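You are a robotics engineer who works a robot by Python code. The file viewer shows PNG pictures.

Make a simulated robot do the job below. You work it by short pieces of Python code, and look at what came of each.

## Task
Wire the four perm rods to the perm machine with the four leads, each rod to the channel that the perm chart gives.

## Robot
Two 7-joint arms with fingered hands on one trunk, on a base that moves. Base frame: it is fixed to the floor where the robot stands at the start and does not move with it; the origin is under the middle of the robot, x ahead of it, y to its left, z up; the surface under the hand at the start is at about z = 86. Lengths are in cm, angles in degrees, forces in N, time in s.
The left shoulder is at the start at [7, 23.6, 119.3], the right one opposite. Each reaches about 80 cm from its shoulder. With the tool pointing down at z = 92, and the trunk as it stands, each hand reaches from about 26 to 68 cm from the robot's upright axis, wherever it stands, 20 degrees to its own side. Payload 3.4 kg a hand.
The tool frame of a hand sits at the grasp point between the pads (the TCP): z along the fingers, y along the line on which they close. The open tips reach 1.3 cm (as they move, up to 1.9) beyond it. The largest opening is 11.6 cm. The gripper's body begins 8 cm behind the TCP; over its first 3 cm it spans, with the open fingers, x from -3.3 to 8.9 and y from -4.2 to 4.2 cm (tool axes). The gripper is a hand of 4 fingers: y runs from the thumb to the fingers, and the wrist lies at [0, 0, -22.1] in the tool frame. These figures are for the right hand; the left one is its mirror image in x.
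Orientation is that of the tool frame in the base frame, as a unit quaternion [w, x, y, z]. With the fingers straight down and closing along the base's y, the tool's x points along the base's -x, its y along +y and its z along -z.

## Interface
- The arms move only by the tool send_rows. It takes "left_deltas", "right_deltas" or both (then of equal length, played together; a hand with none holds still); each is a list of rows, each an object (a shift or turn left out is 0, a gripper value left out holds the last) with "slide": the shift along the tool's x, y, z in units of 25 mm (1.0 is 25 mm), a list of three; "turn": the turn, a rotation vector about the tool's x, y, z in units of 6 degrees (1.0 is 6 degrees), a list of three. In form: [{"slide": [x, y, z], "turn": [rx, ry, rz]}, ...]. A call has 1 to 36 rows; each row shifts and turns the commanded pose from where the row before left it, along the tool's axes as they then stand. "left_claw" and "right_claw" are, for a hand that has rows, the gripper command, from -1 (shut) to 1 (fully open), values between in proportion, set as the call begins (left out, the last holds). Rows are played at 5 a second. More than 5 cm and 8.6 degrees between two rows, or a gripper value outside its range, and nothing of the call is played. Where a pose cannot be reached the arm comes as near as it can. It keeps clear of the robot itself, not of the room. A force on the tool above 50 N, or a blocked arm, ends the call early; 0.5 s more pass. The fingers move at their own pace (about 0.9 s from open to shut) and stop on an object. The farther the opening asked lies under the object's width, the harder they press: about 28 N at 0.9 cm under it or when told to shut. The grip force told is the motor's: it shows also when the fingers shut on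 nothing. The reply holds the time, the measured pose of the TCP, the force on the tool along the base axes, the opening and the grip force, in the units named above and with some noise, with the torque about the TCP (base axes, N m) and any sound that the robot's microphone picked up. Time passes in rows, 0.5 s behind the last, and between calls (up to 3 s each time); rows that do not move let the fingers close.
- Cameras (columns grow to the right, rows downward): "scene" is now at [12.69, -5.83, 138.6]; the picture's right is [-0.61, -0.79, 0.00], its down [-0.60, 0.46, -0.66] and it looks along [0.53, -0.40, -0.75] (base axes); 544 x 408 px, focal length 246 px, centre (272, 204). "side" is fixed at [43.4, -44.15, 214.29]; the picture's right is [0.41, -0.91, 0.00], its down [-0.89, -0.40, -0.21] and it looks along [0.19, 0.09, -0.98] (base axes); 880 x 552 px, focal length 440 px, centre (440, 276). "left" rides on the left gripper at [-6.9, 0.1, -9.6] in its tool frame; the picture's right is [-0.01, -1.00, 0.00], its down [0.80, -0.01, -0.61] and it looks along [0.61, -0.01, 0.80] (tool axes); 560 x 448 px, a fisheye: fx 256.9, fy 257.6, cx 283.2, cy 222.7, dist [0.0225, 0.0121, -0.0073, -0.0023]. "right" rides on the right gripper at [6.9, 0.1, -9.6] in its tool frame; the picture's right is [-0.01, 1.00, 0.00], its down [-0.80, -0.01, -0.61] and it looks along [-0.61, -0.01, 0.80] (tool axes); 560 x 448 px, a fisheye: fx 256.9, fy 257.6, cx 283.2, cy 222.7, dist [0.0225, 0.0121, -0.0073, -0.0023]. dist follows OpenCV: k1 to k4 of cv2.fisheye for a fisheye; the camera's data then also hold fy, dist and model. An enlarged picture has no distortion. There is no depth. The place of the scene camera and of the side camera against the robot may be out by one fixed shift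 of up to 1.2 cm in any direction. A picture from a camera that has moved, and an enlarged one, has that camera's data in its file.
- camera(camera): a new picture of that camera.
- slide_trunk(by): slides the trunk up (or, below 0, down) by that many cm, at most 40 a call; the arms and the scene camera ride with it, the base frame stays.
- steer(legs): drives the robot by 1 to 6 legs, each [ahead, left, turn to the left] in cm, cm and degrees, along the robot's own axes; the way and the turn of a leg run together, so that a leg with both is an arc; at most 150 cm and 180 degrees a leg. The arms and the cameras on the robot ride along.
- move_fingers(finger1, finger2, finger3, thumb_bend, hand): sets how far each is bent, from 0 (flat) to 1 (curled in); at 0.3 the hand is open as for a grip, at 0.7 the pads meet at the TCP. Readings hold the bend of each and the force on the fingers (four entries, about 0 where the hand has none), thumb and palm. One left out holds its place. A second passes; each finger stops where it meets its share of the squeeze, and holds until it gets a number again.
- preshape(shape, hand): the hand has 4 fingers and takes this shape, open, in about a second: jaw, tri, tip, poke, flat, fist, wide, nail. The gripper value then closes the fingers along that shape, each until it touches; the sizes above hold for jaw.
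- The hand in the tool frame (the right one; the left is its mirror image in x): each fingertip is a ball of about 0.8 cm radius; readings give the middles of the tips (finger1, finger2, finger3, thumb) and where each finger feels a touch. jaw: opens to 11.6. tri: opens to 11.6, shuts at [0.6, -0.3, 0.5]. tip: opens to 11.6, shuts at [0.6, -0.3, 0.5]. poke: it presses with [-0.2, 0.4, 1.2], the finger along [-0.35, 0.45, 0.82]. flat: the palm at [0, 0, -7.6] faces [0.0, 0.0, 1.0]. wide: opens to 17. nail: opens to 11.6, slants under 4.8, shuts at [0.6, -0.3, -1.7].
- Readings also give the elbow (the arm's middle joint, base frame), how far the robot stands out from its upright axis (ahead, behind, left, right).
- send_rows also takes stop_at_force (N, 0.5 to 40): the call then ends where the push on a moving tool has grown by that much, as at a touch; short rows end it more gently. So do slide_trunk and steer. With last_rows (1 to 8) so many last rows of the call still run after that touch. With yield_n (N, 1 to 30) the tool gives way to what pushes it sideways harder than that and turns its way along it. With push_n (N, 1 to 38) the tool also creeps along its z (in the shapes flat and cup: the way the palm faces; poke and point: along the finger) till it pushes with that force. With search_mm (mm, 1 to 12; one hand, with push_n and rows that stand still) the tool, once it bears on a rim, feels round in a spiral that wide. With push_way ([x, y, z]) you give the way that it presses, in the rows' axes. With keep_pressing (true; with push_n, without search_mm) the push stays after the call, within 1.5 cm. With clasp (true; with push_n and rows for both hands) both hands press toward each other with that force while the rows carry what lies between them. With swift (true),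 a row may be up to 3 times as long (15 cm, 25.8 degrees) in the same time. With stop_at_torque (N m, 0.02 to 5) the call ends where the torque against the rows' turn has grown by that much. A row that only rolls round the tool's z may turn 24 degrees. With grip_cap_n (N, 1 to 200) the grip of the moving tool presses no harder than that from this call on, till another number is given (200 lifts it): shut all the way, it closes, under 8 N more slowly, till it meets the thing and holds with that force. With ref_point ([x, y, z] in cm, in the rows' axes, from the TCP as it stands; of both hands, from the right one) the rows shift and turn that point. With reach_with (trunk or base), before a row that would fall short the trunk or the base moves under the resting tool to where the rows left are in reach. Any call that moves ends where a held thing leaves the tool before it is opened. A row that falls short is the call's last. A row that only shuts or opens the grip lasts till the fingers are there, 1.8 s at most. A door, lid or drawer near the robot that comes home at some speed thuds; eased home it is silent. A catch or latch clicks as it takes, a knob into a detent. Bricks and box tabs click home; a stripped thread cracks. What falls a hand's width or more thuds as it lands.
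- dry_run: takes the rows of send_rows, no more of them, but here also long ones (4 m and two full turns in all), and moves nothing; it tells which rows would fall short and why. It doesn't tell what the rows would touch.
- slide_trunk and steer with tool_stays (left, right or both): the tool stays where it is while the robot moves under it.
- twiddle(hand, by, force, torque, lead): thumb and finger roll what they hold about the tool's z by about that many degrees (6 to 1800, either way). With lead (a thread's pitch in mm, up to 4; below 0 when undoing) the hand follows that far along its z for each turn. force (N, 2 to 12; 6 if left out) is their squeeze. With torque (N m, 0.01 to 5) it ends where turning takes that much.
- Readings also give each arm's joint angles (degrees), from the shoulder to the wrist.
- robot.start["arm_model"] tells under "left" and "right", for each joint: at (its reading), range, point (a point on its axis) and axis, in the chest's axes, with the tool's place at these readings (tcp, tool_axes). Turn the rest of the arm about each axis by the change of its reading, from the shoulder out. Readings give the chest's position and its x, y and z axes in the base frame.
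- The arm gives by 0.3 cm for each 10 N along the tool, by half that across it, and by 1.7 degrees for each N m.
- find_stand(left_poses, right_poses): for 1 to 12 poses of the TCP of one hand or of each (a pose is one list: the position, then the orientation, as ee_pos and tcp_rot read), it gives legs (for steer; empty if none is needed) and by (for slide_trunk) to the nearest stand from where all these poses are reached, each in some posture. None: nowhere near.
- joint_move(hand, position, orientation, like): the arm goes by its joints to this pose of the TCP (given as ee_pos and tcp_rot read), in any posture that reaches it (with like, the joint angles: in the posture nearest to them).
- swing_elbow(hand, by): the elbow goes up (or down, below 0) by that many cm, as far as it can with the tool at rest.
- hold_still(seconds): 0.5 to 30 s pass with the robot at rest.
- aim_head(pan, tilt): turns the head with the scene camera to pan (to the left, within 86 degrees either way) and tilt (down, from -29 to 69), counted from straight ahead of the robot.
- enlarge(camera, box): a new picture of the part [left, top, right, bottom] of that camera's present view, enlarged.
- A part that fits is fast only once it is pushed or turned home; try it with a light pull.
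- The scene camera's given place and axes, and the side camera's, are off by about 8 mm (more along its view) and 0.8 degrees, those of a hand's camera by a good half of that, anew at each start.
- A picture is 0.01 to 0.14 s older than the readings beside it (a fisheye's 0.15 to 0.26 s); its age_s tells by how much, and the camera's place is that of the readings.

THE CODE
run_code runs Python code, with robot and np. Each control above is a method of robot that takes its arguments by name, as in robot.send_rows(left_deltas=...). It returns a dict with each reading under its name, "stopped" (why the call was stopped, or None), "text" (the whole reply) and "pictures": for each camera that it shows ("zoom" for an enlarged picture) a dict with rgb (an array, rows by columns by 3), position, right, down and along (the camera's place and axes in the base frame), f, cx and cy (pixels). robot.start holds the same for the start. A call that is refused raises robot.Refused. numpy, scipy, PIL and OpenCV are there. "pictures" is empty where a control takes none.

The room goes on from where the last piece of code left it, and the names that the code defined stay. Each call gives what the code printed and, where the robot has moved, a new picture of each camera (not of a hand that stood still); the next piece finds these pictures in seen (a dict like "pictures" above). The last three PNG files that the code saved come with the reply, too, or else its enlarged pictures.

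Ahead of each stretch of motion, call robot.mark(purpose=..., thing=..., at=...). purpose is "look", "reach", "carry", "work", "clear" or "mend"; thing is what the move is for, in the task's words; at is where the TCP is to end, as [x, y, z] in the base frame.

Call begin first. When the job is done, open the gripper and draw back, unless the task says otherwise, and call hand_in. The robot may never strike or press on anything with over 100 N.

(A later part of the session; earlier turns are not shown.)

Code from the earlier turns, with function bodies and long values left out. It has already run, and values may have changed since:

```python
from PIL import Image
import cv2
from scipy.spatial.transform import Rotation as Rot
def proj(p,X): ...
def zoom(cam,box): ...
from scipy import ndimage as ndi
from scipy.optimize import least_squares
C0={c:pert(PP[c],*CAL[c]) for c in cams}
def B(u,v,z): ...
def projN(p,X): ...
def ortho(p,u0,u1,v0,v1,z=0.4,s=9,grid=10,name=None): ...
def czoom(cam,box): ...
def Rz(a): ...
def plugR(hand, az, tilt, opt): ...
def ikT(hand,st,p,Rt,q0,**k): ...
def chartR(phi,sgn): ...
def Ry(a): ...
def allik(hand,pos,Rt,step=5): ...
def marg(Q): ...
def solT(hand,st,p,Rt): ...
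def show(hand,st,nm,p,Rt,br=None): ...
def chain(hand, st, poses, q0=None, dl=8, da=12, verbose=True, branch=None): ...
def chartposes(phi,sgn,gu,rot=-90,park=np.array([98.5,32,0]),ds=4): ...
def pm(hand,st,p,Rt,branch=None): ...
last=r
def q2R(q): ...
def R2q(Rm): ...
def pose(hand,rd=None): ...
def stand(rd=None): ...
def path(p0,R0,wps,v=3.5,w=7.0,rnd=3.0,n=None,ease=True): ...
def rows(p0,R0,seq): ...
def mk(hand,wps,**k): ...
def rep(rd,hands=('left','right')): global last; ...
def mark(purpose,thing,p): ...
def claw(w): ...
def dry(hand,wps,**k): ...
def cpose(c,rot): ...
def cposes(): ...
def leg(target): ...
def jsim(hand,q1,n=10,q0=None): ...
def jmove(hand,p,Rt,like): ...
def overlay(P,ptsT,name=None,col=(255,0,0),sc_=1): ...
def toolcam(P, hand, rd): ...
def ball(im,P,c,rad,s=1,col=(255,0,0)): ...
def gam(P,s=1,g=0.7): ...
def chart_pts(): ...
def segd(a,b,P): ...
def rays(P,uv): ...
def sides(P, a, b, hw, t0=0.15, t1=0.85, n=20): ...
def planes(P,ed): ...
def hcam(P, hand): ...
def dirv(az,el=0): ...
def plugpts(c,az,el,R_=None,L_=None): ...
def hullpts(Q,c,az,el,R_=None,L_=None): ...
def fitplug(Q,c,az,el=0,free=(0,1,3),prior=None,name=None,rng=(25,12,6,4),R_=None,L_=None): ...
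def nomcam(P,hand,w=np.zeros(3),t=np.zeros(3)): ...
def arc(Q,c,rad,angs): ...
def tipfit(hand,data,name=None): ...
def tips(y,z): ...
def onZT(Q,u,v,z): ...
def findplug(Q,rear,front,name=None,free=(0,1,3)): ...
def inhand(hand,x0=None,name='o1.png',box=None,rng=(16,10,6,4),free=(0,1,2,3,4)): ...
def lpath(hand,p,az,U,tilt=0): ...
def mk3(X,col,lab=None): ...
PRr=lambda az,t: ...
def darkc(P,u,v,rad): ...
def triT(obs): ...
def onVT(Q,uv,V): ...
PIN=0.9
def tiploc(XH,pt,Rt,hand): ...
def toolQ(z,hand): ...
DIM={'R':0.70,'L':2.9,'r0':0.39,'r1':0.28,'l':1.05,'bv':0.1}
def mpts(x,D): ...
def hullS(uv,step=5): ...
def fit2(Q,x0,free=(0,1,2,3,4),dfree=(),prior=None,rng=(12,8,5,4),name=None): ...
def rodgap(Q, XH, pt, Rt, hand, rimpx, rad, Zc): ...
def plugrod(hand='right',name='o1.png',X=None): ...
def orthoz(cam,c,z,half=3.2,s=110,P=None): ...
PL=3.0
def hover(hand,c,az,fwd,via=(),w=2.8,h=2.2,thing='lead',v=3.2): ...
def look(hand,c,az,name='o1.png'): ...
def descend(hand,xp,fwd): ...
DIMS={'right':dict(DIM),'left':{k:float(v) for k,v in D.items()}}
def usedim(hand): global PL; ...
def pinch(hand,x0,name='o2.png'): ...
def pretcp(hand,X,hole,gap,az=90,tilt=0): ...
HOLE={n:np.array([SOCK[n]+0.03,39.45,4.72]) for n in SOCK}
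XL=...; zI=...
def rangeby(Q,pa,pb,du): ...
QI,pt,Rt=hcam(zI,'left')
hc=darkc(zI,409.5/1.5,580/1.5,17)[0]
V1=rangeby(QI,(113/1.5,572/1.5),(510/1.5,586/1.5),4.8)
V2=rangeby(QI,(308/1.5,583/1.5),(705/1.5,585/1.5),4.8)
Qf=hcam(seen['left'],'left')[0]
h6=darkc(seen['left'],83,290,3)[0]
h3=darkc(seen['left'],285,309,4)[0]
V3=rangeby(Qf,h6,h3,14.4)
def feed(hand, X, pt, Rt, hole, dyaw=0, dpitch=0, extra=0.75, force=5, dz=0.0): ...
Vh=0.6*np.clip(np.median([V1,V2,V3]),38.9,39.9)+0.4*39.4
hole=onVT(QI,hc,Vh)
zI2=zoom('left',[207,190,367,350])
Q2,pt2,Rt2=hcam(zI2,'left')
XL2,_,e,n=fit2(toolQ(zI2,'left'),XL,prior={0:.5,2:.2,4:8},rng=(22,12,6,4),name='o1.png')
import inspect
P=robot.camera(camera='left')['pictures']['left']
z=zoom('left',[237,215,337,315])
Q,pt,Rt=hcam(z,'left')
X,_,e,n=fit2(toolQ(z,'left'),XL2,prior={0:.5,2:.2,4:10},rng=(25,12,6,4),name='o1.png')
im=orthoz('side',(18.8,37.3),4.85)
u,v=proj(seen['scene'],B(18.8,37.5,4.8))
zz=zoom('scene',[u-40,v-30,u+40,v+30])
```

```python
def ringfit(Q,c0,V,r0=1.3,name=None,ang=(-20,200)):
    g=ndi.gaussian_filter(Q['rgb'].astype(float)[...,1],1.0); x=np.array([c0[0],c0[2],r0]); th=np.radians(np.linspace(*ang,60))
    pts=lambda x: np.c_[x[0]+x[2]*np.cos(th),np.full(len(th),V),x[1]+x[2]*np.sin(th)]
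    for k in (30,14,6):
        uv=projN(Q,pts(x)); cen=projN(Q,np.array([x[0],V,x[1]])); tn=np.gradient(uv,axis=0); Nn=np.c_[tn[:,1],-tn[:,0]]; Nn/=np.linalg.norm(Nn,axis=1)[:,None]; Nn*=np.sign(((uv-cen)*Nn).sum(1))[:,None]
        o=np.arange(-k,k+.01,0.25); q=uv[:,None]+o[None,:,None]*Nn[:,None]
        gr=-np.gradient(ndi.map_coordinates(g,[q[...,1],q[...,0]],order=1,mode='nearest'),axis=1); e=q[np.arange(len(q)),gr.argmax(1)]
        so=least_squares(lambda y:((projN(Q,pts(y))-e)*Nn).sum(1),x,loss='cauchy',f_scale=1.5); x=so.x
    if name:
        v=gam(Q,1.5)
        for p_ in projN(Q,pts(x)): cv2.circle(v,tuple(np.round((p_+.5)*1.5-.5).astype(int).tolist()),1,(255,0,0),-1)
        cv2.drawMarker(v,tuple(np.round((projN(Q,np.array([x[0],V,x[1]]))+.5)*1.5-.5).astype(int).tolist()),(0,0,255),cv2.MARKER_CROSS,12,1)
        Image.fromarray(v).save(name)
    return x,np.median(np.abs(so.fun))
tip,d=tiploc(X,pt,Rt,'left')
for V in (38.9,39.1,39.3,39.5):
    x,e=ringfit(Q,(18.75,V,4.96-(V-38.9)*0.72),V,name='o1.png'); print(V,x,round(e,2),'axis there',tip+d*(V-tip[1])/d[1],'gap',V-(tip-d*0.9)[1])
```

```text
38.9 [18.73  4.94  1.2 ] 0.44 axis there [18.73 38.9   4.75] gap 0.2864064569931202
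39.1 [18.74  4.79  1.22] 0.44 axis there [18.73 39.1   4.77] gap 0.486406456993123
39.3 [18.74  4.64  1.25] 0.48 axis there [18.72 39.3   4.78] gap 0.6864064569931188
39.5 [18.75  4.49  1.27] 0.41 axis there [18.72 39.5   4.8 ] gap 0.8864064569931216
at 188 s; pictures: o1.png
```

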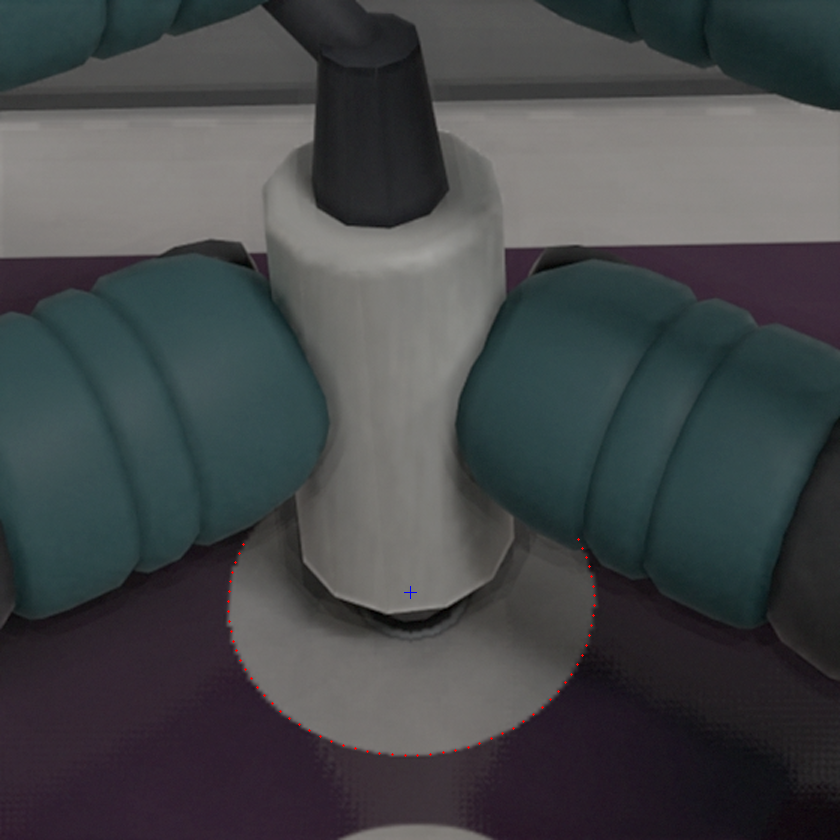

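```python
p,Rm=pose('left')
mark('work','lead plug into channel 3',p+[0,0.8,0.12])
seq=[(p+np.array([0,0.12*i,min(i,3)*0.04]),Rm) for i in range(1,9)]
rd=rep(robot.send_rows(left_deltas=rows(p,Rm,seq)+[{},{}],stop_at_force=19),hands=('left',))
z=zoom('left',[237,215,337,315]); Q,pt,Rt=hcam(z,'left')
X,_,e,n=fit2(toolQ(z,'left'),X,prior={0:.5,2:.2,4:10},rng=(25,12,6,4),name='o1.png'); print(X,e,n,pt,tiploc(X,pt,Rt,'left'))
```

```text
t 190.2 stopped: None
  left p [18.74 35.89  3.51] z [ 0.01  0.03 -1.  ] x [0.05 1.   0.03] F [ 0.19 -7.97  0.4 ] w 0.5 g 0.0 
     q [ 41  30 -58  63  52 -73 -70] elb [10.  8. 36.] ff [0.0, 16.4, 16.3, 0.1, 0.0, 0.1]
  > left_mean force: [-8.69, 2.87, 0.42]
  > left_touch: [-, [1.78, 0.62, -1.6], [1.88, -0.73, -1.61], -]
  > right_mean force: [-0.54, 0.19, 0.02]
  > left joints allow a turn about the tool's z of: [100.0, -280.0]
  > heard: snap
[2.03 0.03 1.24 3.6  0.46] 0.5800453921268142 [51, 71] [18.66 35.66  3.36] (array([18.69, 40.02,  4.74]), array([-0.01,  1.  ,  0.03]))
at 190 s; pictures: scene, left, side, o1.png
```

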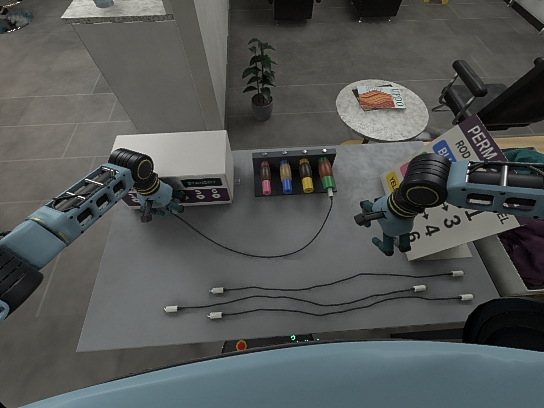

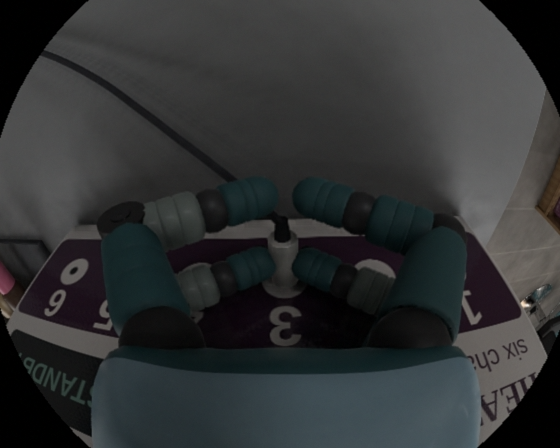

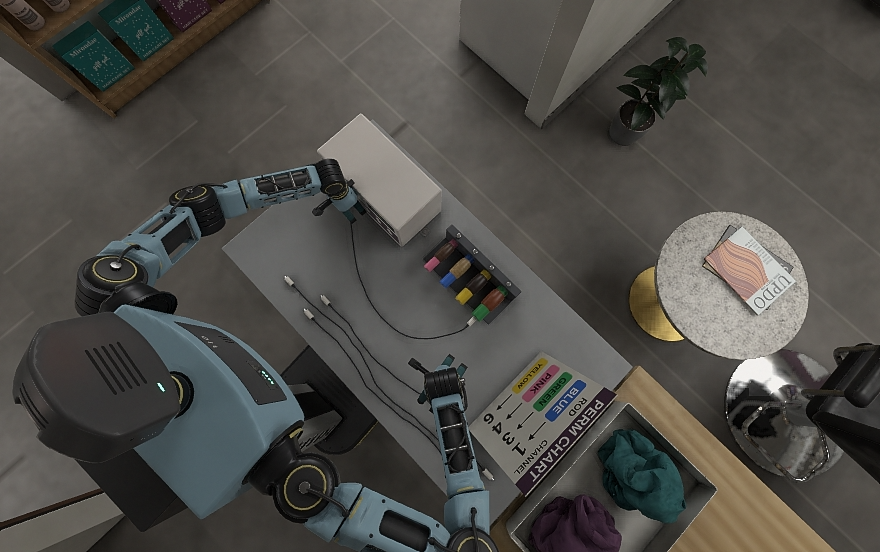

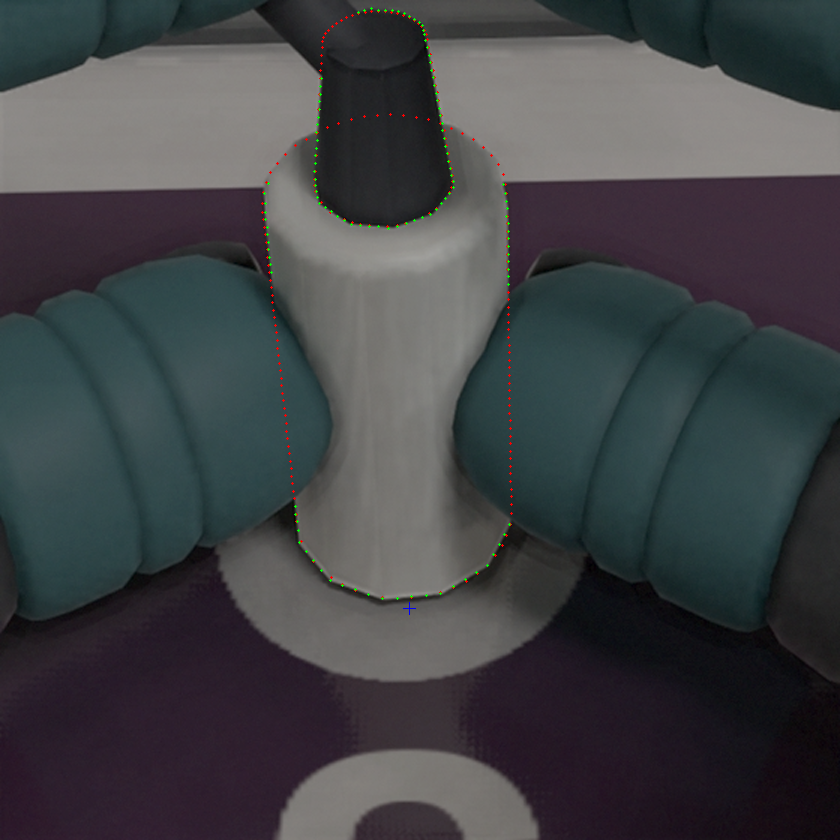

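```python
FACE={'left':39.12,'right':39.45}
def mapv(u0,u1,v0,v1,z=0.06,s=14,grid=5,name='o1.png'):
    P=C0['side']; c=np.array([proj(P,B(u,v,z)) for u in (u0,u1) for v in (v0,v1)]); lo=c.min(0)-3; hi=c.max(0)+3
    zz=czoom('side',[max(lo[0],0),max(lo[1],0),min(hi[0],880),min(hi[1],552)]); return ortho(zz,u0,u1,v0,v1,z=z,s=s,grid=grid,name=name)
mapv(16,46,0,20,s=30,grid=2,name='o1.png'); mapv(0,110,0,45,s=9,grid=10,name='o2.png')
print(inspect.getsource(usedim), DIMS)
for h in ('left','right'): print(h,[ (k,last[k]) for k in last if k.startswith(h) and ('tip' in k or 'bend' in k)])
```

```text
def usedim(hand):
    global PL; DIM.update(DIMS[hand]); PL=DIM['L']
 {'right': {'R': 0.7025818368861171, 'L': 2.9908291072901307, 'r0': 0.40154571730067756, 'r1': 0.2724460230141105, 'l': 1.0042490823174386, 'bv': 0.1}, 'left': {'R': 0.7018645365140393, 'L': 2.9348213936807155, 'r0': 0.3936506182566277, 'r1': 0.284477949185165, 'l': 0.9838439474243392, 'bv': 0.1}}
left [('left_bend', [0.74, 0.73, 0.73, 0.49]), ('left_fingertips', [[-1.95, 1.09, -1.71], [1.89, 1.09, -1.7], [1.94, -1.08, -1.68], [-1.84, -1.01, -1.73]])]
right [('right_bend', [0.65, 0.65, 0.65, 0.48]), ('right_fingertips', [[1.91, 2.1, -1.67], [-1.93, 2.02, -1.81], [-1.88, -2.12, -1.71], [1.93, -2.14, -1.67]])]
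at 190 s; pictures: o1.png, o2.png
```

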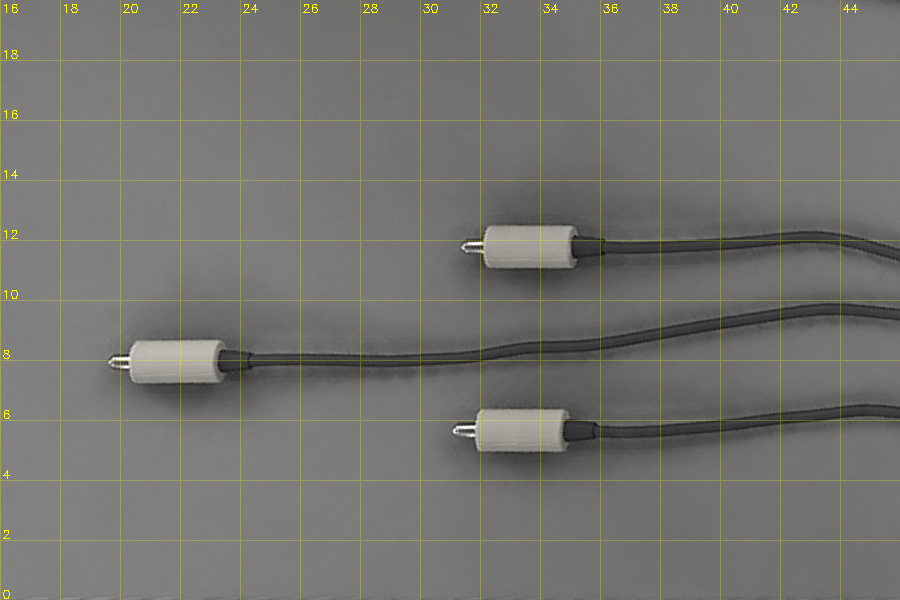

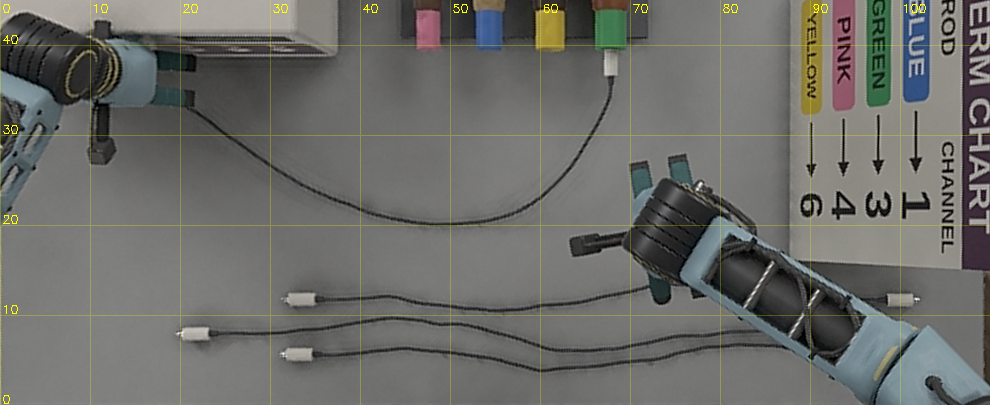

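```python
def PR(hand,az,tilt=0,roll=0):
    return Rot.from_rotvec(dirv(az)*np.radians(roll)).as_matrix()@plugR(hand,az,tilt,1)
def over(hand,c,az,fwd,roll,zt):
    Rt=PR(hand,az,0,roll); t=np.r_[c[:2],zt]-dirv(az)*fwd; off=-Rt[:,2]*1.6; t[:2]-=off[:2]; return t,Rt
def release(hand,back=0.35,lift=4.0):
    p,Rm=pose(hand); mark('clear','plug',p+[0,-1.2,lift])
    up=-Rm[:,2]
    seq=[(p+[0,-back*0.6,0],Rm),(p+[0,-back,0],Rm)]; q=p+[0,-back,0]
    return p,Rm,seq,q,up
def goto_next(hand,c,az,fwd,roll,thing,via=(),h=2.2,w=2.6,dryonly=False):
    p,Rm,seq,q,up=release(hand)
    t,Rt=over(hand,c,az,fwd,roll,h)
    wp=[(q+up*3.2+[0,-0.5,0],Rm),(q+up*5.5+[0,-5,0],Rm)]+list(via)+[(t+[0,0,3.5],Rt),(t,Rt)]
    s2=path(q,Rm,wp,v=3.2,rnd=2.0); rw=rows(p,Rm,seq+s2)+[{},{}]
    k=2+next(i for i,(pp,_) in enumerate(s2) if pp[1]<q[1]-3.5)
    d=robot.dry_run(**{hand+'_deltas':rw}); print(len(rw),k,d['text'][:300])
    if dryonly or 'every row is in reach' not in d['text']: return None
    mark('reach',thing,over(hand,c,az,fwd,roll,-1.5)[0])
    rep(robot.send_rows(**{hand+'_deltas':rw,hand+'_claw':claw(w)}),hands=(hand,))
    return look(hand,c,az)
goto_next('left',np.array([33.65,11.93]),180,2.4,3,'second lead, machine plug',dryonly=True)
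for wps in ([(np.array([30,14,6.]),PR('left',170)),(np.array([9.2,33,3.3]),PR('left',90,2))],):
    print(dry('left',wps))
```

```text
23 4 every row is in reach
left fingertips at the last pose, as now bent (base frame): [[47.6, -10.2, 90.4], [49.0, -6.6, 90.4], [46.9, -5.8, 90.5], [45.6, -9.4, 90.5]]
every row is in reach
left fingertips at the last pose, as now bent (base frame): [[74.5, 9.0, 91.5], [78.0, 7.6, 91.7], [78.8, 9.7, 91.7], [75.2, 11.0, 91.6]]
{'stopped': None, 'text': 'every row is in reach\nleft fingertips at the last pose, as now bent (base frame): [[74.5, 9.0, 91.5], [78.0, 7.6, 91.7], [78.8, 9.7, 91.7], [75.2, 11.0, 91.6]]', 'every row is in reach': '', 'left fingertips at the last pose, as now bent (base frame)': [[74.5, 9.0, 91.5], [78.0, 7.6, 91.7], [78.8, 9.7, 91.7], [75.2, 11.0, 91.6]], 'pictures': {}}
at 190 s; pictures: scene, side
```

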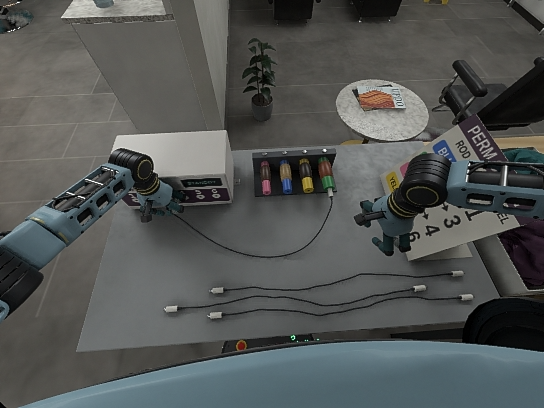

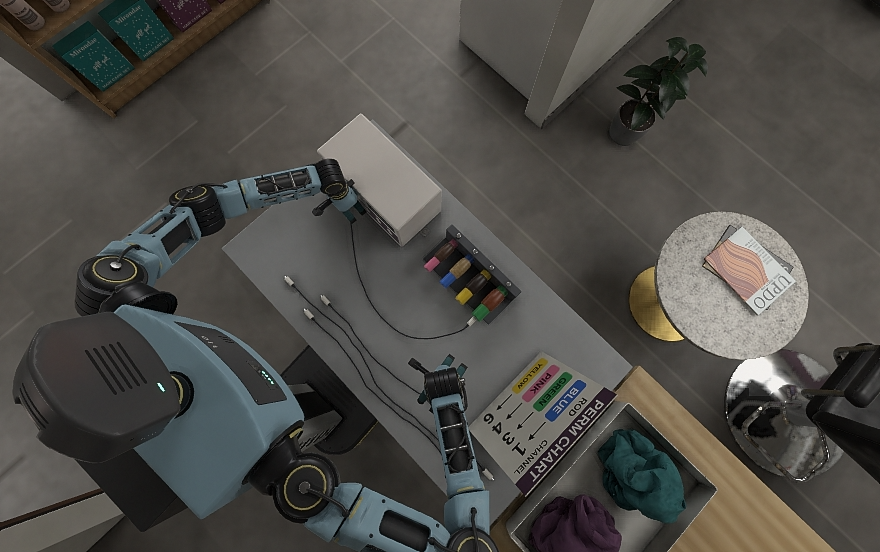

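```python
def clearoff(hand,thing,w=2.6,back=0.35):
    p,Rm=pose(hand); up=-Rm[:,2]; q=p+[0,-back,0]
    seq=[(p+[0,-back*0.6,0],Rm),(q,Rm),(q+up*1.0+[0,-0.15,0],Rm),(q+up*2.6+[0,-0.7,0],Rm),(q+up*3.9+[0,-2.2,0],Rm),(q+up*4.5+[0,-4.0,0],Rm)]
    mark('clear',thing,seq[-1][0])
    return rep(robot.send_rows(**{hand+'_deltas':rows(p,Rm,seq),hand+'_claw':claw(w)}),hands=())
def goover(hand,c,az,fwd,roll,thing,via=(),h=2.2,w=2.6):
    t,Rt=over(hand,c,az,fwd,roll,h)
    rw=mk(hand,list(via)+[(t+[0,0,3.2],Rt),(t,Rt)],v=3.2,rnd=2.5)+[{},{}]
    d=robot.dry_run(**{hand+'_deltas':rw})
    if 'every row is in reach' not in d['text']: print(d['text']); return None
    mark('reach',thing,over(hand,c,az,fwd,roll,-1.5)[0])
    rep(robot.send_rows(**{hand+'_deltas':rw,hand+'_claw':claw(w)}),hands=(hand,))
    usedim(hand); return look(hand,c,az)
clearoff('left','first lead, plug in channel 3')
xp=goover('left',np.array([33.65,11.93]),180,2.4,3,'second lead, machine plug')
Image.fromarray(orthoz('side',(18.8,37.3),4.85)).save('o2.png')
```

```text
t 192.6 stopped: None
  > left joints allow a turn about the tool's z of: [110.0, -280.0]
t 196.9 stopped: None
  left p [36.01 11.73  1.97] z [ 0.   -0.05 -1.  ] x [-1.  0. -0.] F [-0.86  0.85 -1.2 ] w 2.58 g 0.1 
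     q [  4  26 -55 108  20 -90  52] elb [12. -6. 28.] ff [0.0, 0.1, 0.0, 0.1, 0.0, 0.1]
  > left_mean force: [0.11, -0.01, -0.24]
  > right_mean force: [0.15, 0.02, 0.1]
  > left joints allow a turn about the tool's z of: [280.0, -150.0]
plug [ 34.01  11.95   0.06 179.95   0.  ] 0.5 [80, 49] tcp(pic) [36.08 11.62  1.91]
at 197 s; pictures: scene, left, side, o1.png, o2.png
```

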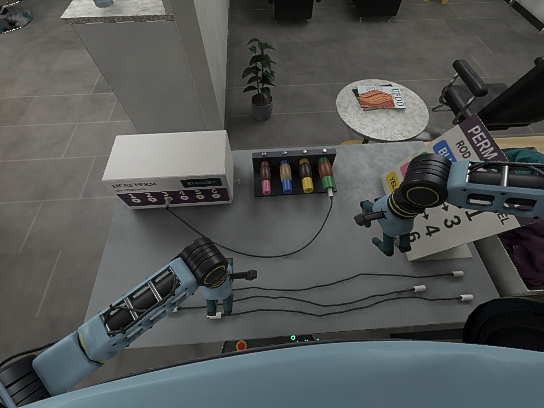

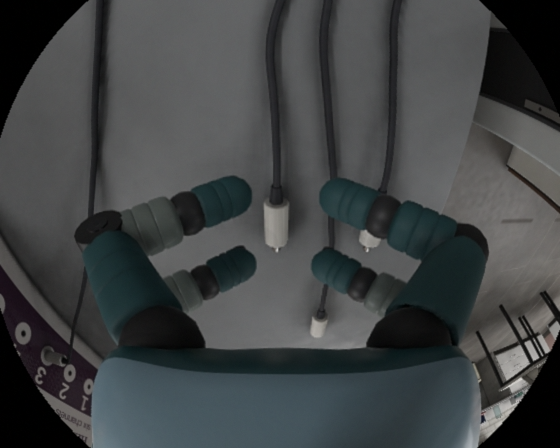

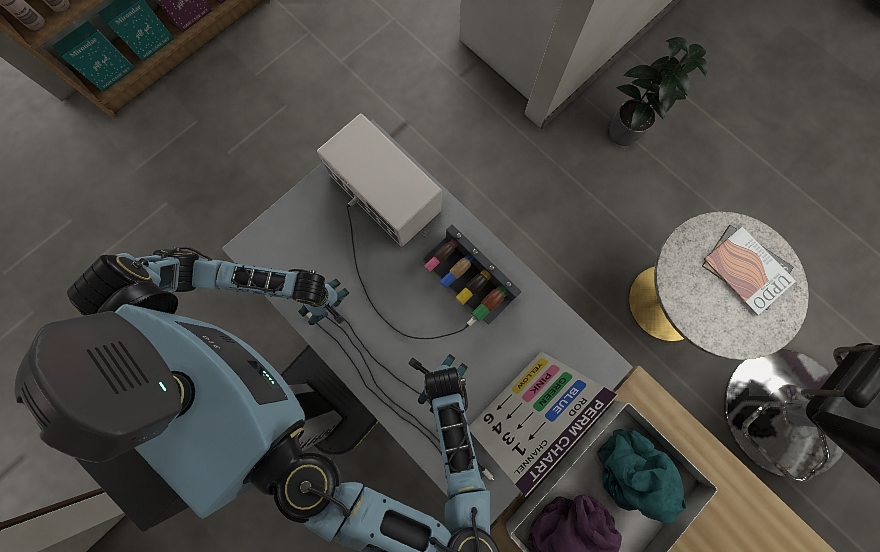

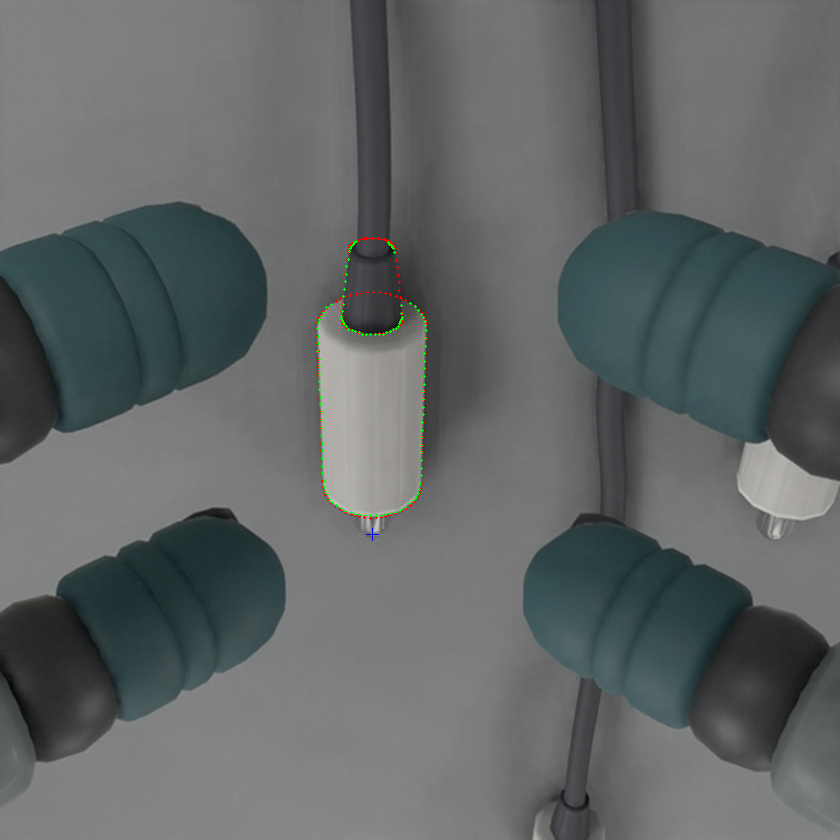

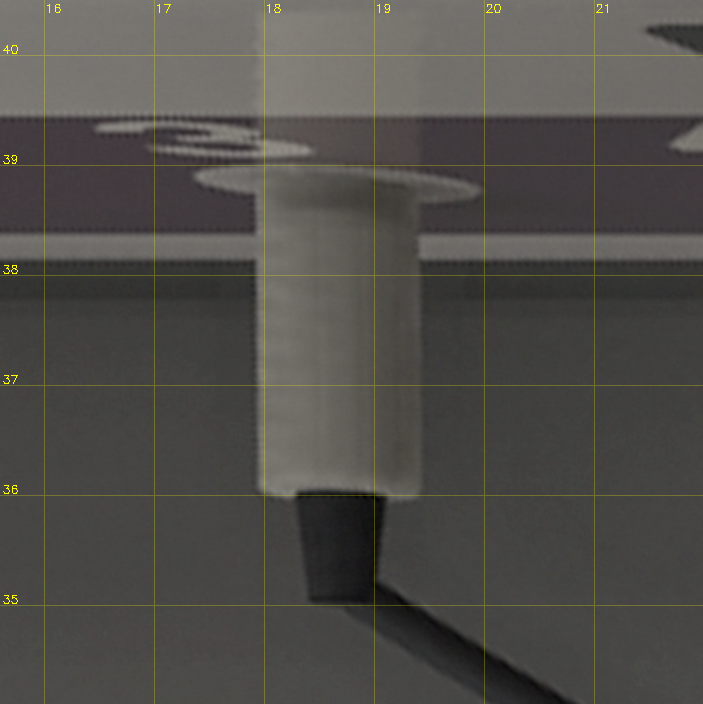

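```python
def descend2(hand,xp,fwd,roll,z0=-1.25,n=5):
    ps=[]
    for _ in range(3):
        Q,pt,Rt=hcam(zoom(hand,[197,135,377,315]),hand); ps.append(pt)
    pt=np.mean(ps,0); p,Rm=pose(hand)
    t,Rn=over(hand,xp,xp[3],fwd,roll,0.0); t[:2]+=(p-pt)[:2]; print('p-pt',p-pt,np.std(ps,0))
    rep(robot.send_rows(**{hand+'_deltas':mk(hand,[(t+[0,0,0.8],Rn),(t+[0,0,z0],Rn)],v=1.1,rnd=0.4)}),hands=())
    rd=rep(robot.send_rows(**{hand+'_deltas':[{}]*n,'push_n':3}),hands=(hand,))
    z=zoom(hand,[207,180,367,340]); x,D,e,n=fit2(toolQ(z,hand),[fwd,0,1.5,0,0],free=(0,1,3),dfree=('R','L','r0','r1','l'),rng=(20,12,6,4),name='o2.png'); print('at table',x,{k:round(float(v),2) for k,v in D.items()},round(e,2),n)
    return x,D
xt,D=descend2('left',xp,2.4,3)
print(last['left_touch'])
```

```text
p-pt [-0.07  0.11  0.07] [0. 0. 0.]
t 198.3 stopped: None
  > left joints allow a turn about the tool's z of: [280.0, -150.0]
t 200.0 stopped: None
  left p [36.23 12.12 -1.4 ] z [ 0.   -0.05 -1.  ] x [-1.  0. -0.] F [ 0.61 -0.19  3.2 ] w 2.6 g 0.1 
     q [  4  24 -56 100  19 -84  51] elb [14. -6. 28.] ff [1.6, 1.9, 0.0, 0.0, 0.1, 0.1]
  > left_mean force: [0.2, 0.07, 1.38]
  > left_touch: [[-1.84, 1.9, -0.86], [1.91, 1.79, -0.91], -, -]
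  > right_mean force: [-0.11, 0.05, -0.19]
  > left joints allow a turn about the tool's z of: [280.0, -150.0]
at table [2.43 0.06 1.5  0.06 0.  ] {'R': 0.7, 'L': 2.95, 'r0': 0.39, 'r1': 0.28, 'l': 1.0, 'bv': 0.1} 0.26 [85, 38]
[[-1.84, 1.9, -0.86], [1.91, 1.79, -0.91], None, None]
at 200 s; pictures: scene, left, side, o2.png
```

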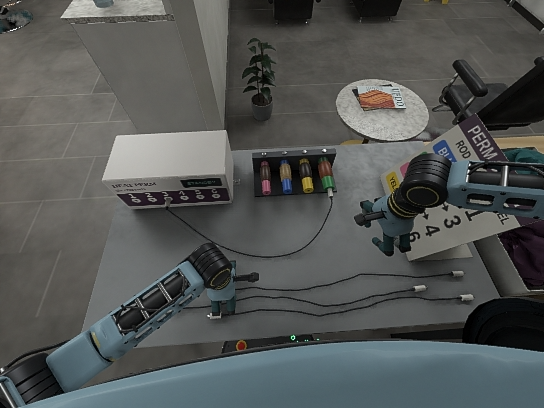

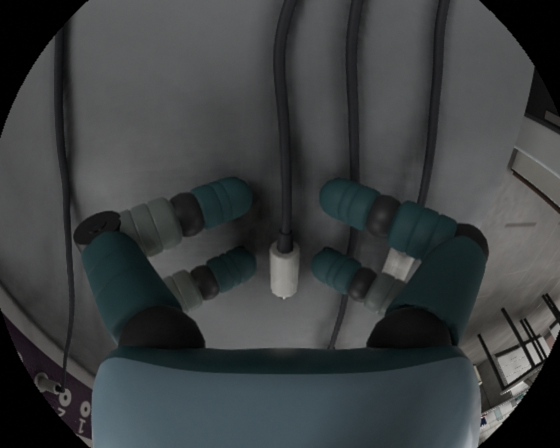

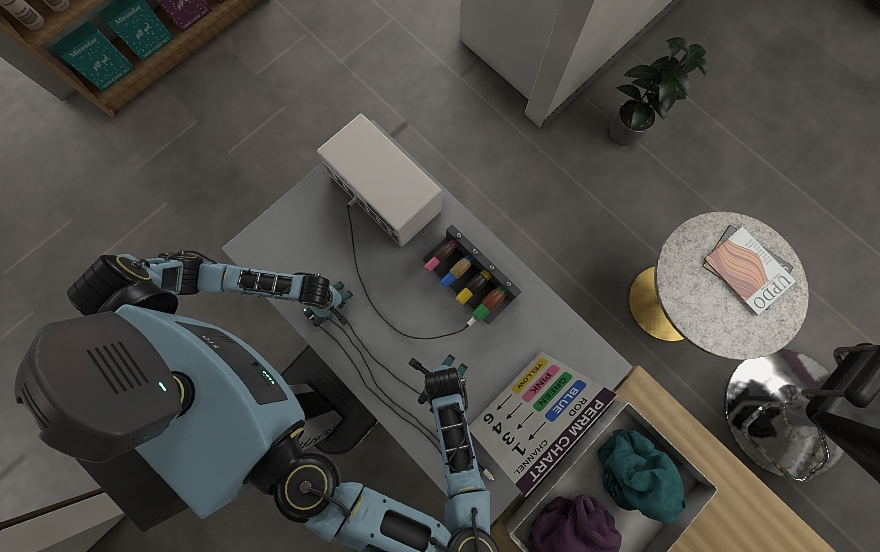

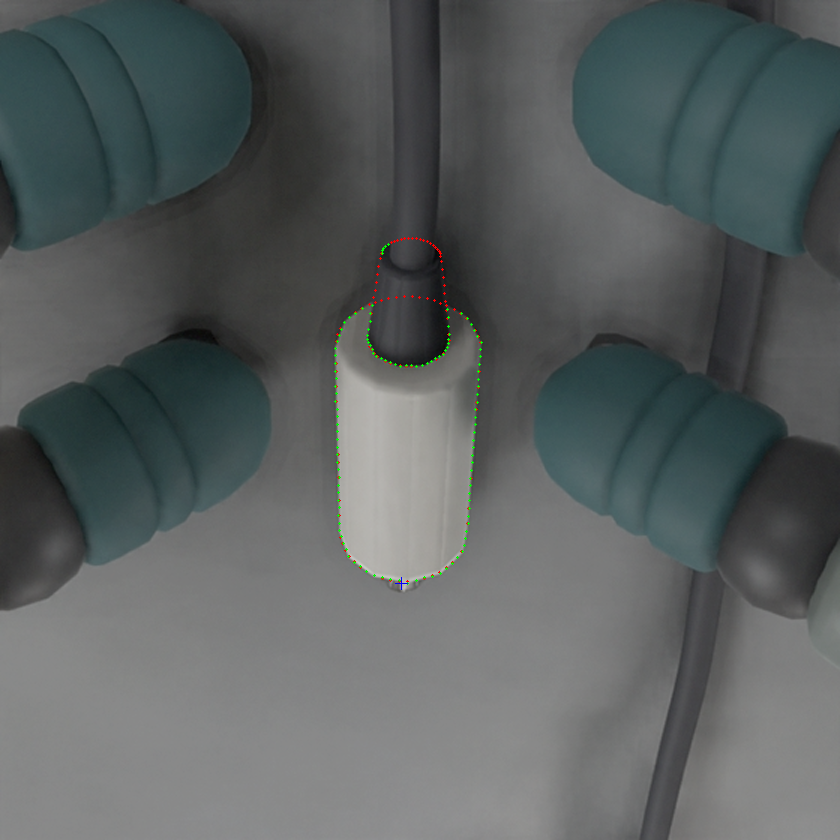

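```python
def pre2(hand,X,hole,gap,tilt,roll):
    az=90-X[3]*0.7
    Rt=PR(hand,az,tilt,roll); tip,d=tiploc(X,np.zeros(3),Rt,hand); return np.array(hole)-[0,gap,0]-tip,Rt
def carry(hand,X,hole,thing,via,gap=1.3,tilt=2,roll=0,v=3.0,go=True):
    p,Rm=pose(hand); t,Rt=pre2(hand,X,hole,gap,tilt,roll)
    seq=[(p+[0,0,0.5],Rm),(p+[0,0,1.3],Rm)]
    s2=path(seq[-1][0],Rm,[(p+[0,0,4.5],Rm)]+via(t,Rt)+[(t+[0,-3.0,0.3],Rt),(t,Rt)],v=v,rnd=2.2)
    rw=rows(p,Rm,seq+s2)+[{},{}]
    d=robot.dry_run(**{hand+'_deltas':rw}); print(len(rw),d['text'][:60],t)
    if not go or 'every row is in reach' not in d['text']: return None
    mark('carry',thing,t+[0,gap+0.9,0])
    return rep(robot.send_rows(**{hand+'_deltas':rw}),hands=(hand,))
HL={n:np.array([18.72+4.8*(n-3),39.12,4.77]) for n in range(1,7)}
viaC=lambda t,Rt:[(np.array([14,24,5.0]),PR('left',105))]
carry('left',np.array([2.4,0,1.3,0,0]),HL[1],'x',viaC,go=False)
X,rd=pinch('left',[2.43,0.0,1.4,0,0],name='o1.png')
ok=abs(X[0]-2.4)<0.4 and abs(X[1])<0.3 and 1.05<X[2]<1.8 and abs(X[3])<10 and min(rd['left_finger forces'][1:3])>2
print(ok)
if ok:
    carry('left',X,HL[1],'second lead, plug to channel 1',viaC)
    z=zoom('left',[207,190,367,350]); Q,pt,Rt=hcam(z,'left')
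    X,_,e,n=fit2(toolQ(z,'left'),X,prior={0:.5,2:.2,4:10},rng=(25,12,6,4),name='o2.png'); print(X,e,n,pt,tiploc(X,pt,Rt,'left'))
```

```text
21 every row is in reach
left fingertips at the last pose, as n [ 9.12 33.1   3.3 ]
t 202.6 stopped: None
  left p [36.19 12.1  -1.37] z [ 0.   -0.05 -1.  ] x [-1.  0. -0.] F [-0.84 -0.33  4.4 ] w 0.58 g 0.1 
     q [  4  24 -56 100  19 -84  51] elb [14. -6. 28.] ff [0.0, 6.5, 4.5, 0.0, 0.0, 0.1]
  > left_mean force: [-0.14, -0.19, 3.71]
  > left_touch: [-, [1.85, 0.75, -1.41], [1.93, -0.75, -1.49], -]
  > right_mean force: [-0.22, 0.24, -0.06]
  > left joints allow a turn about the tool's z of: [280.0, -150.0]
in hand [2.46 0.05 1.43 0.17 0.28] 0.26 [54, 33]
True
21 every row is in reach
left fingertips at the last pose, as n [ 9.17 33.05  3.16]
t 207.7 stopped: None
  left p [ 9.46 33.14  3.11] z [-0.    0.03 -1.  ] x [0.01 1.   0.03] F [-0.04  0.09  0.  ] w 0.52 g 0.0 
     q [ 36  42 -54  67  56 -70 -76] elb [ 5.  4. 37.] ff [0.0, 13.0, 13.4, 0.0, 0.0, 0.0]
  > left_mean force: [0.16, 0.15, -0.11]
  > left_touch: [-, [1.9, 0.73, -1.51], [1.87, -0.68, -1.6], -]
  > right_mean force: [-0.25, -0.09, 0.11]
  > left joints allow a turn about the tool's z of: [100.0, -300.0]
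[2.49 0.03 1.29 0.66 1.56] 0.2727653125994373 [48, 58] [ 9.42 33.04  3.04] (array([ 9.39, 37.85,  4.56]), array([-0.01,  1.  ,  0.06]))
at 208 s; pictures: scene, left, side, o1.png, o2.png
```

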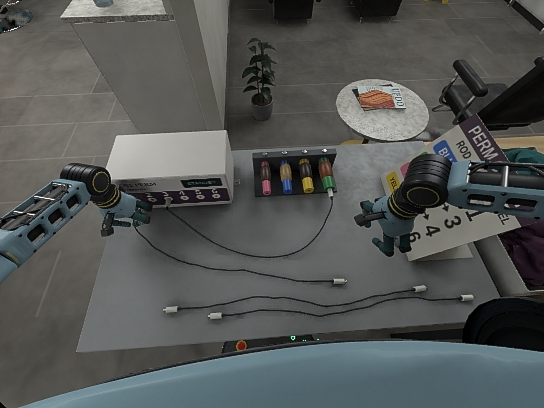

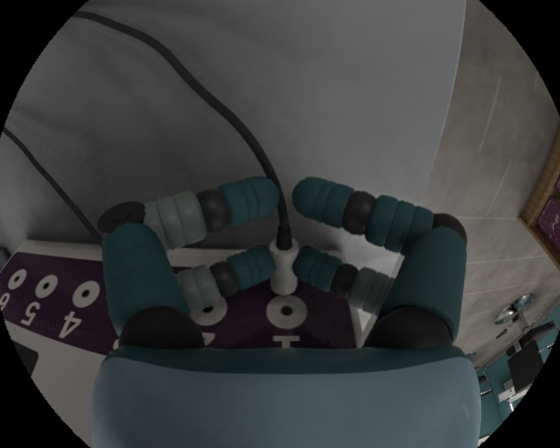

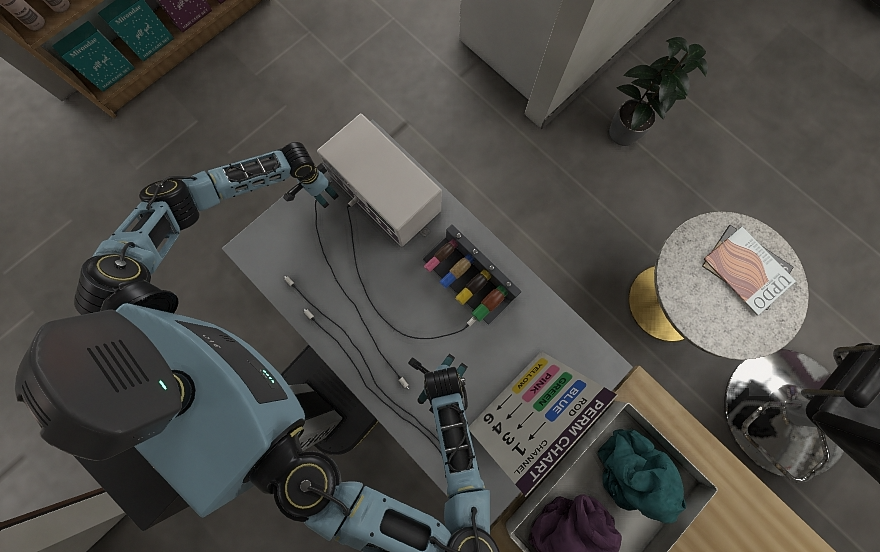

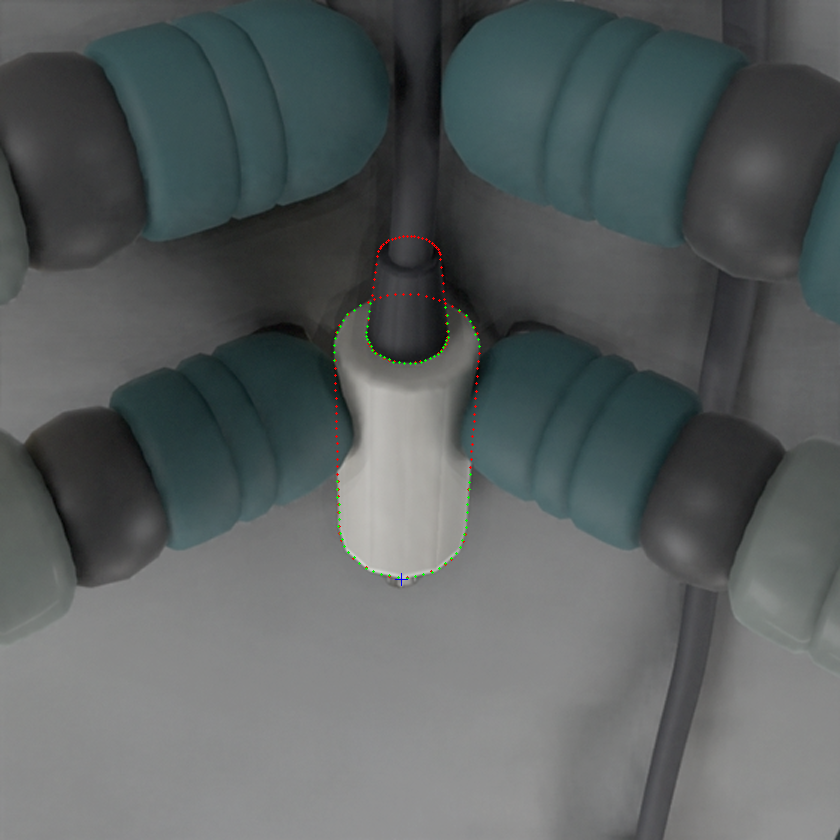

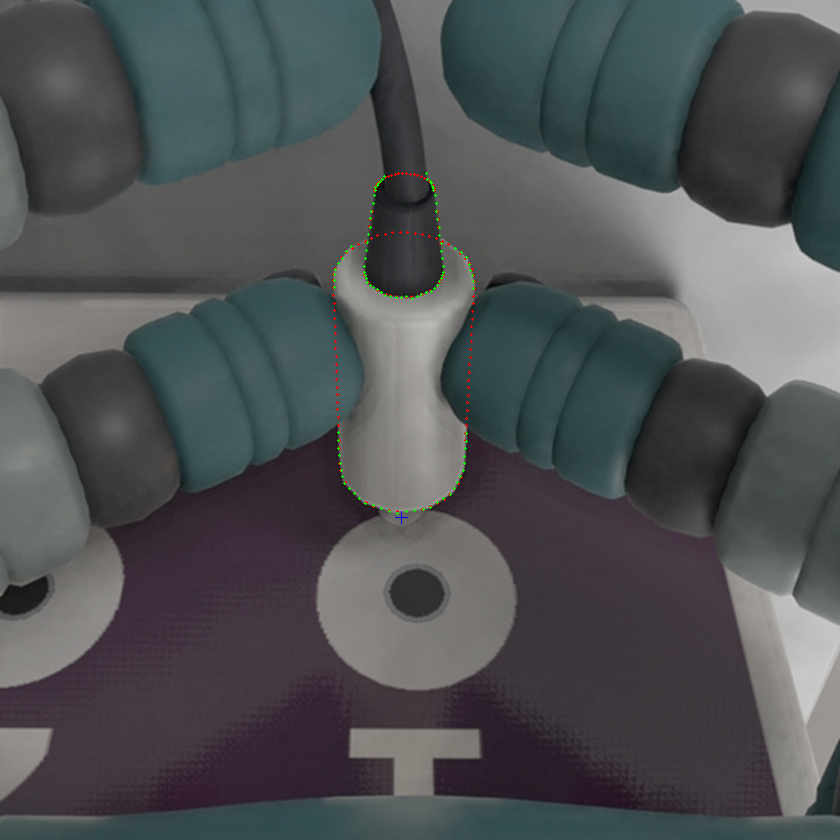

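```python
def holeL(Q,guess,name='o1.png',ang=(-50,230)):
    x,e=ringfit(Q,guess,guess[1],r0=1.22,name=name,ang=ang); c=np.array([x[0],guess[1],x[1]]); h=Q['position']+(c-Q['position'])*1.222/x[2]
    print('ring',c,round(x[2],3),round(e,2),'-> by size',h); return c,h
g0=onVT(Q,(416/1.5,594/1.5),39.12); print(g0)
c,h=holeL(Q,g0)
uv,r_=darkc(Q,416/1.5,594/1.5,18); print(onVT(Q,uv,39.12),onVT(Q,uv,h[1]),r_)
```

```text
[ 9.19 39.12  4.79]
ring [ 9.19 39.12  4.78] 1.22 0.25 -> by size [ 9.19 39.14  4.76]
[ 9.18 39.12  4.77] [ 9.18 39.14  4.76] 17.38694833666254
at 208 s; pictures: o1.png
```

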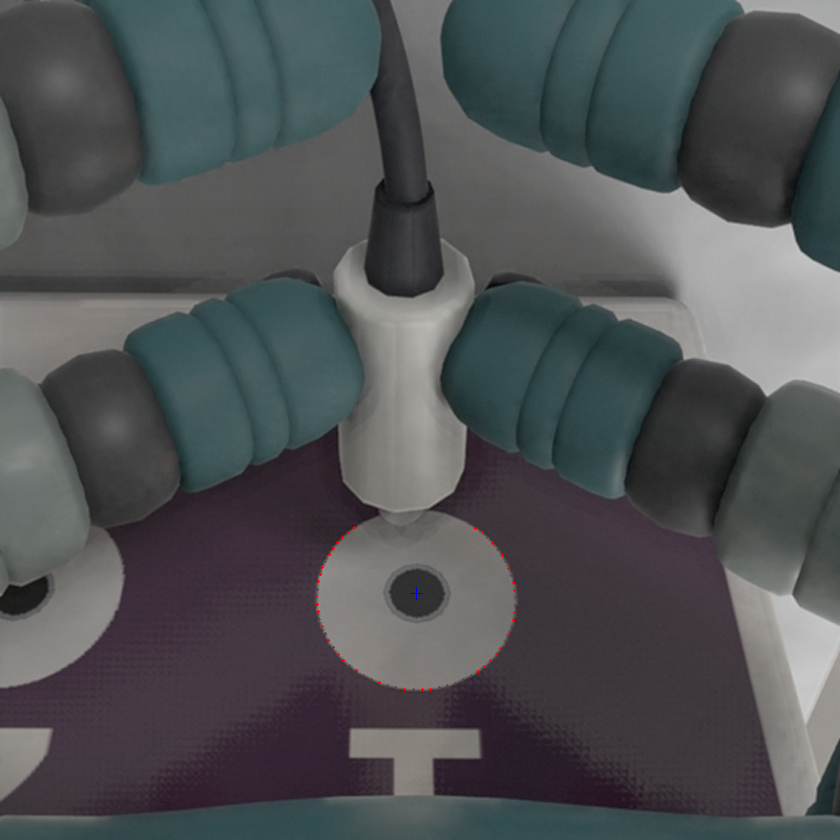

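```python
BOX={'left':[207,190,367,350],'right':[207,210,367,370]}
def inhand(hand,X,name='o1.png'):
    usedim(hand); z=zoom(hand,BOX[hand]); Q,pt,Rt=hcam(z,hand)
    X,_,e,n=fit2(toolQ(z,hand),X,prior={0:.5,2:.2,4:10},rng=(25,12,6,4),name=name); tip,d=tiploc(X,pt,Rt,hand)
    print('in hand',X,round(e,2),n,'tcp',pt,'tip',tip,d); return X,Q,pt,Rt,tip
def pushhome(hand,thing,dz=0.06,n=8,step=0.12):
    p,Rm=pose(hand); mark('work',thing,p+[0,0.6,dz])
    seq=[(p+np.array([0,step*i,min(i,3)*dz/3]),Rm) for i in range(1,n+1)]
    return rep(robot.send_rows(**{hand+'_deltas':rows(p,Rm,seq)+[{},{}],'stop_at_force':19}),hands=(hand,))
mark('work','second lead, plug into channel 1',pose('left')[0]+[-0.2,2.2,0.2])
feed('left',X,pt,Rt,h,dyaw=-0.3,dpitch=-1.5,extra=0.5,force=5)
X,Q,pt,Rt,tip=inhand('left',X,'o1.png'); print('depth',tip-h)
if tip[1]-h[1]>0.28 and np.abs((tip-h)[[0,2]]).max()<0.22:
    pushhome('left','second lead, plug into channel 1')
    X,Q,pt,Rt,tip=inhand('left',X,'o2.png'); print('depth',tip-h)
```

```text
shift [-0.2   1.29  0.21]
t 210.4 stopped: stopped in row 11 (left hand): the force on the tool changed by as much as was asked; the commanded pose now lies on the row's line, as far along as the tool got
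  left p [ 8.97 34.73  3.47] z [-0.    0.01 -1.  ] x [0.01 1.   0.01] F [ 1.21 -1.46  0.1 ] w 0.51 g 0.1 
     q [ 40  38 -54  60  56 -71 -80] elb [ 6.  6. 36.] ff [0.0, 15.8, 15.7, 0.0, 0.0, 0.0]
  > left_touch: [-, [1.87, 0.67, -1.57], [1.92, -0.65, -1.68], -]
  > left joints allow a turn about the tool's z of: [90.0, -300.0]
  > stopped in row 11 (left hand): the force on the tool changed by as much as was asked; the commanded pose now lies on the row's line, as far along as the tool got
in hand [ 2.49 -0.01  1.25 -0.66  1.72] 0.26 [34, 58] tcp [ 9.04 34.59  3.39] tip [ 9.14 39.42  4.78] [0.02 1.   0.04]
depth [-0.05  0.28  0.01]
t 212.5 stopped: None
  left p [ 9.08 35.36  3.53] z [-0.    0.01 -1.  ] x [0.01 1.   0.01] F [ 0.77 -9.46  1.5 ] w 0.5 g 0.1 
     q [ 41  36 -54  56  56 -71 -82] elb [ 7.  7. 37.] ff [0.0, 18.1, 18.2, 0.0, 0.0, 0.1]
  > left_mean force: [-9.16, 3.51, 1.54]
  > left_touch: [-, [1.88, 0.58, -1.6], [1.98, -0.54, -1.58], -]
  > right_mean force: [0.17, 0.16, -0.12]
  > left joints allow a turn about the tool's z of: [90.0, -290.0]
  > heard: snap
in hand [2.43 0.01 1.24 0.58 1.85] 0.26 [39, 57] tcp [ 9.08 35.4   3.52] tip [ 9.12 40.18  4.9 ] [0.   1.   0.05]
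depth [-0.07  1.04  0.14]
at 213 s; pictures: scene, left, side, o1.png, o2.png
```

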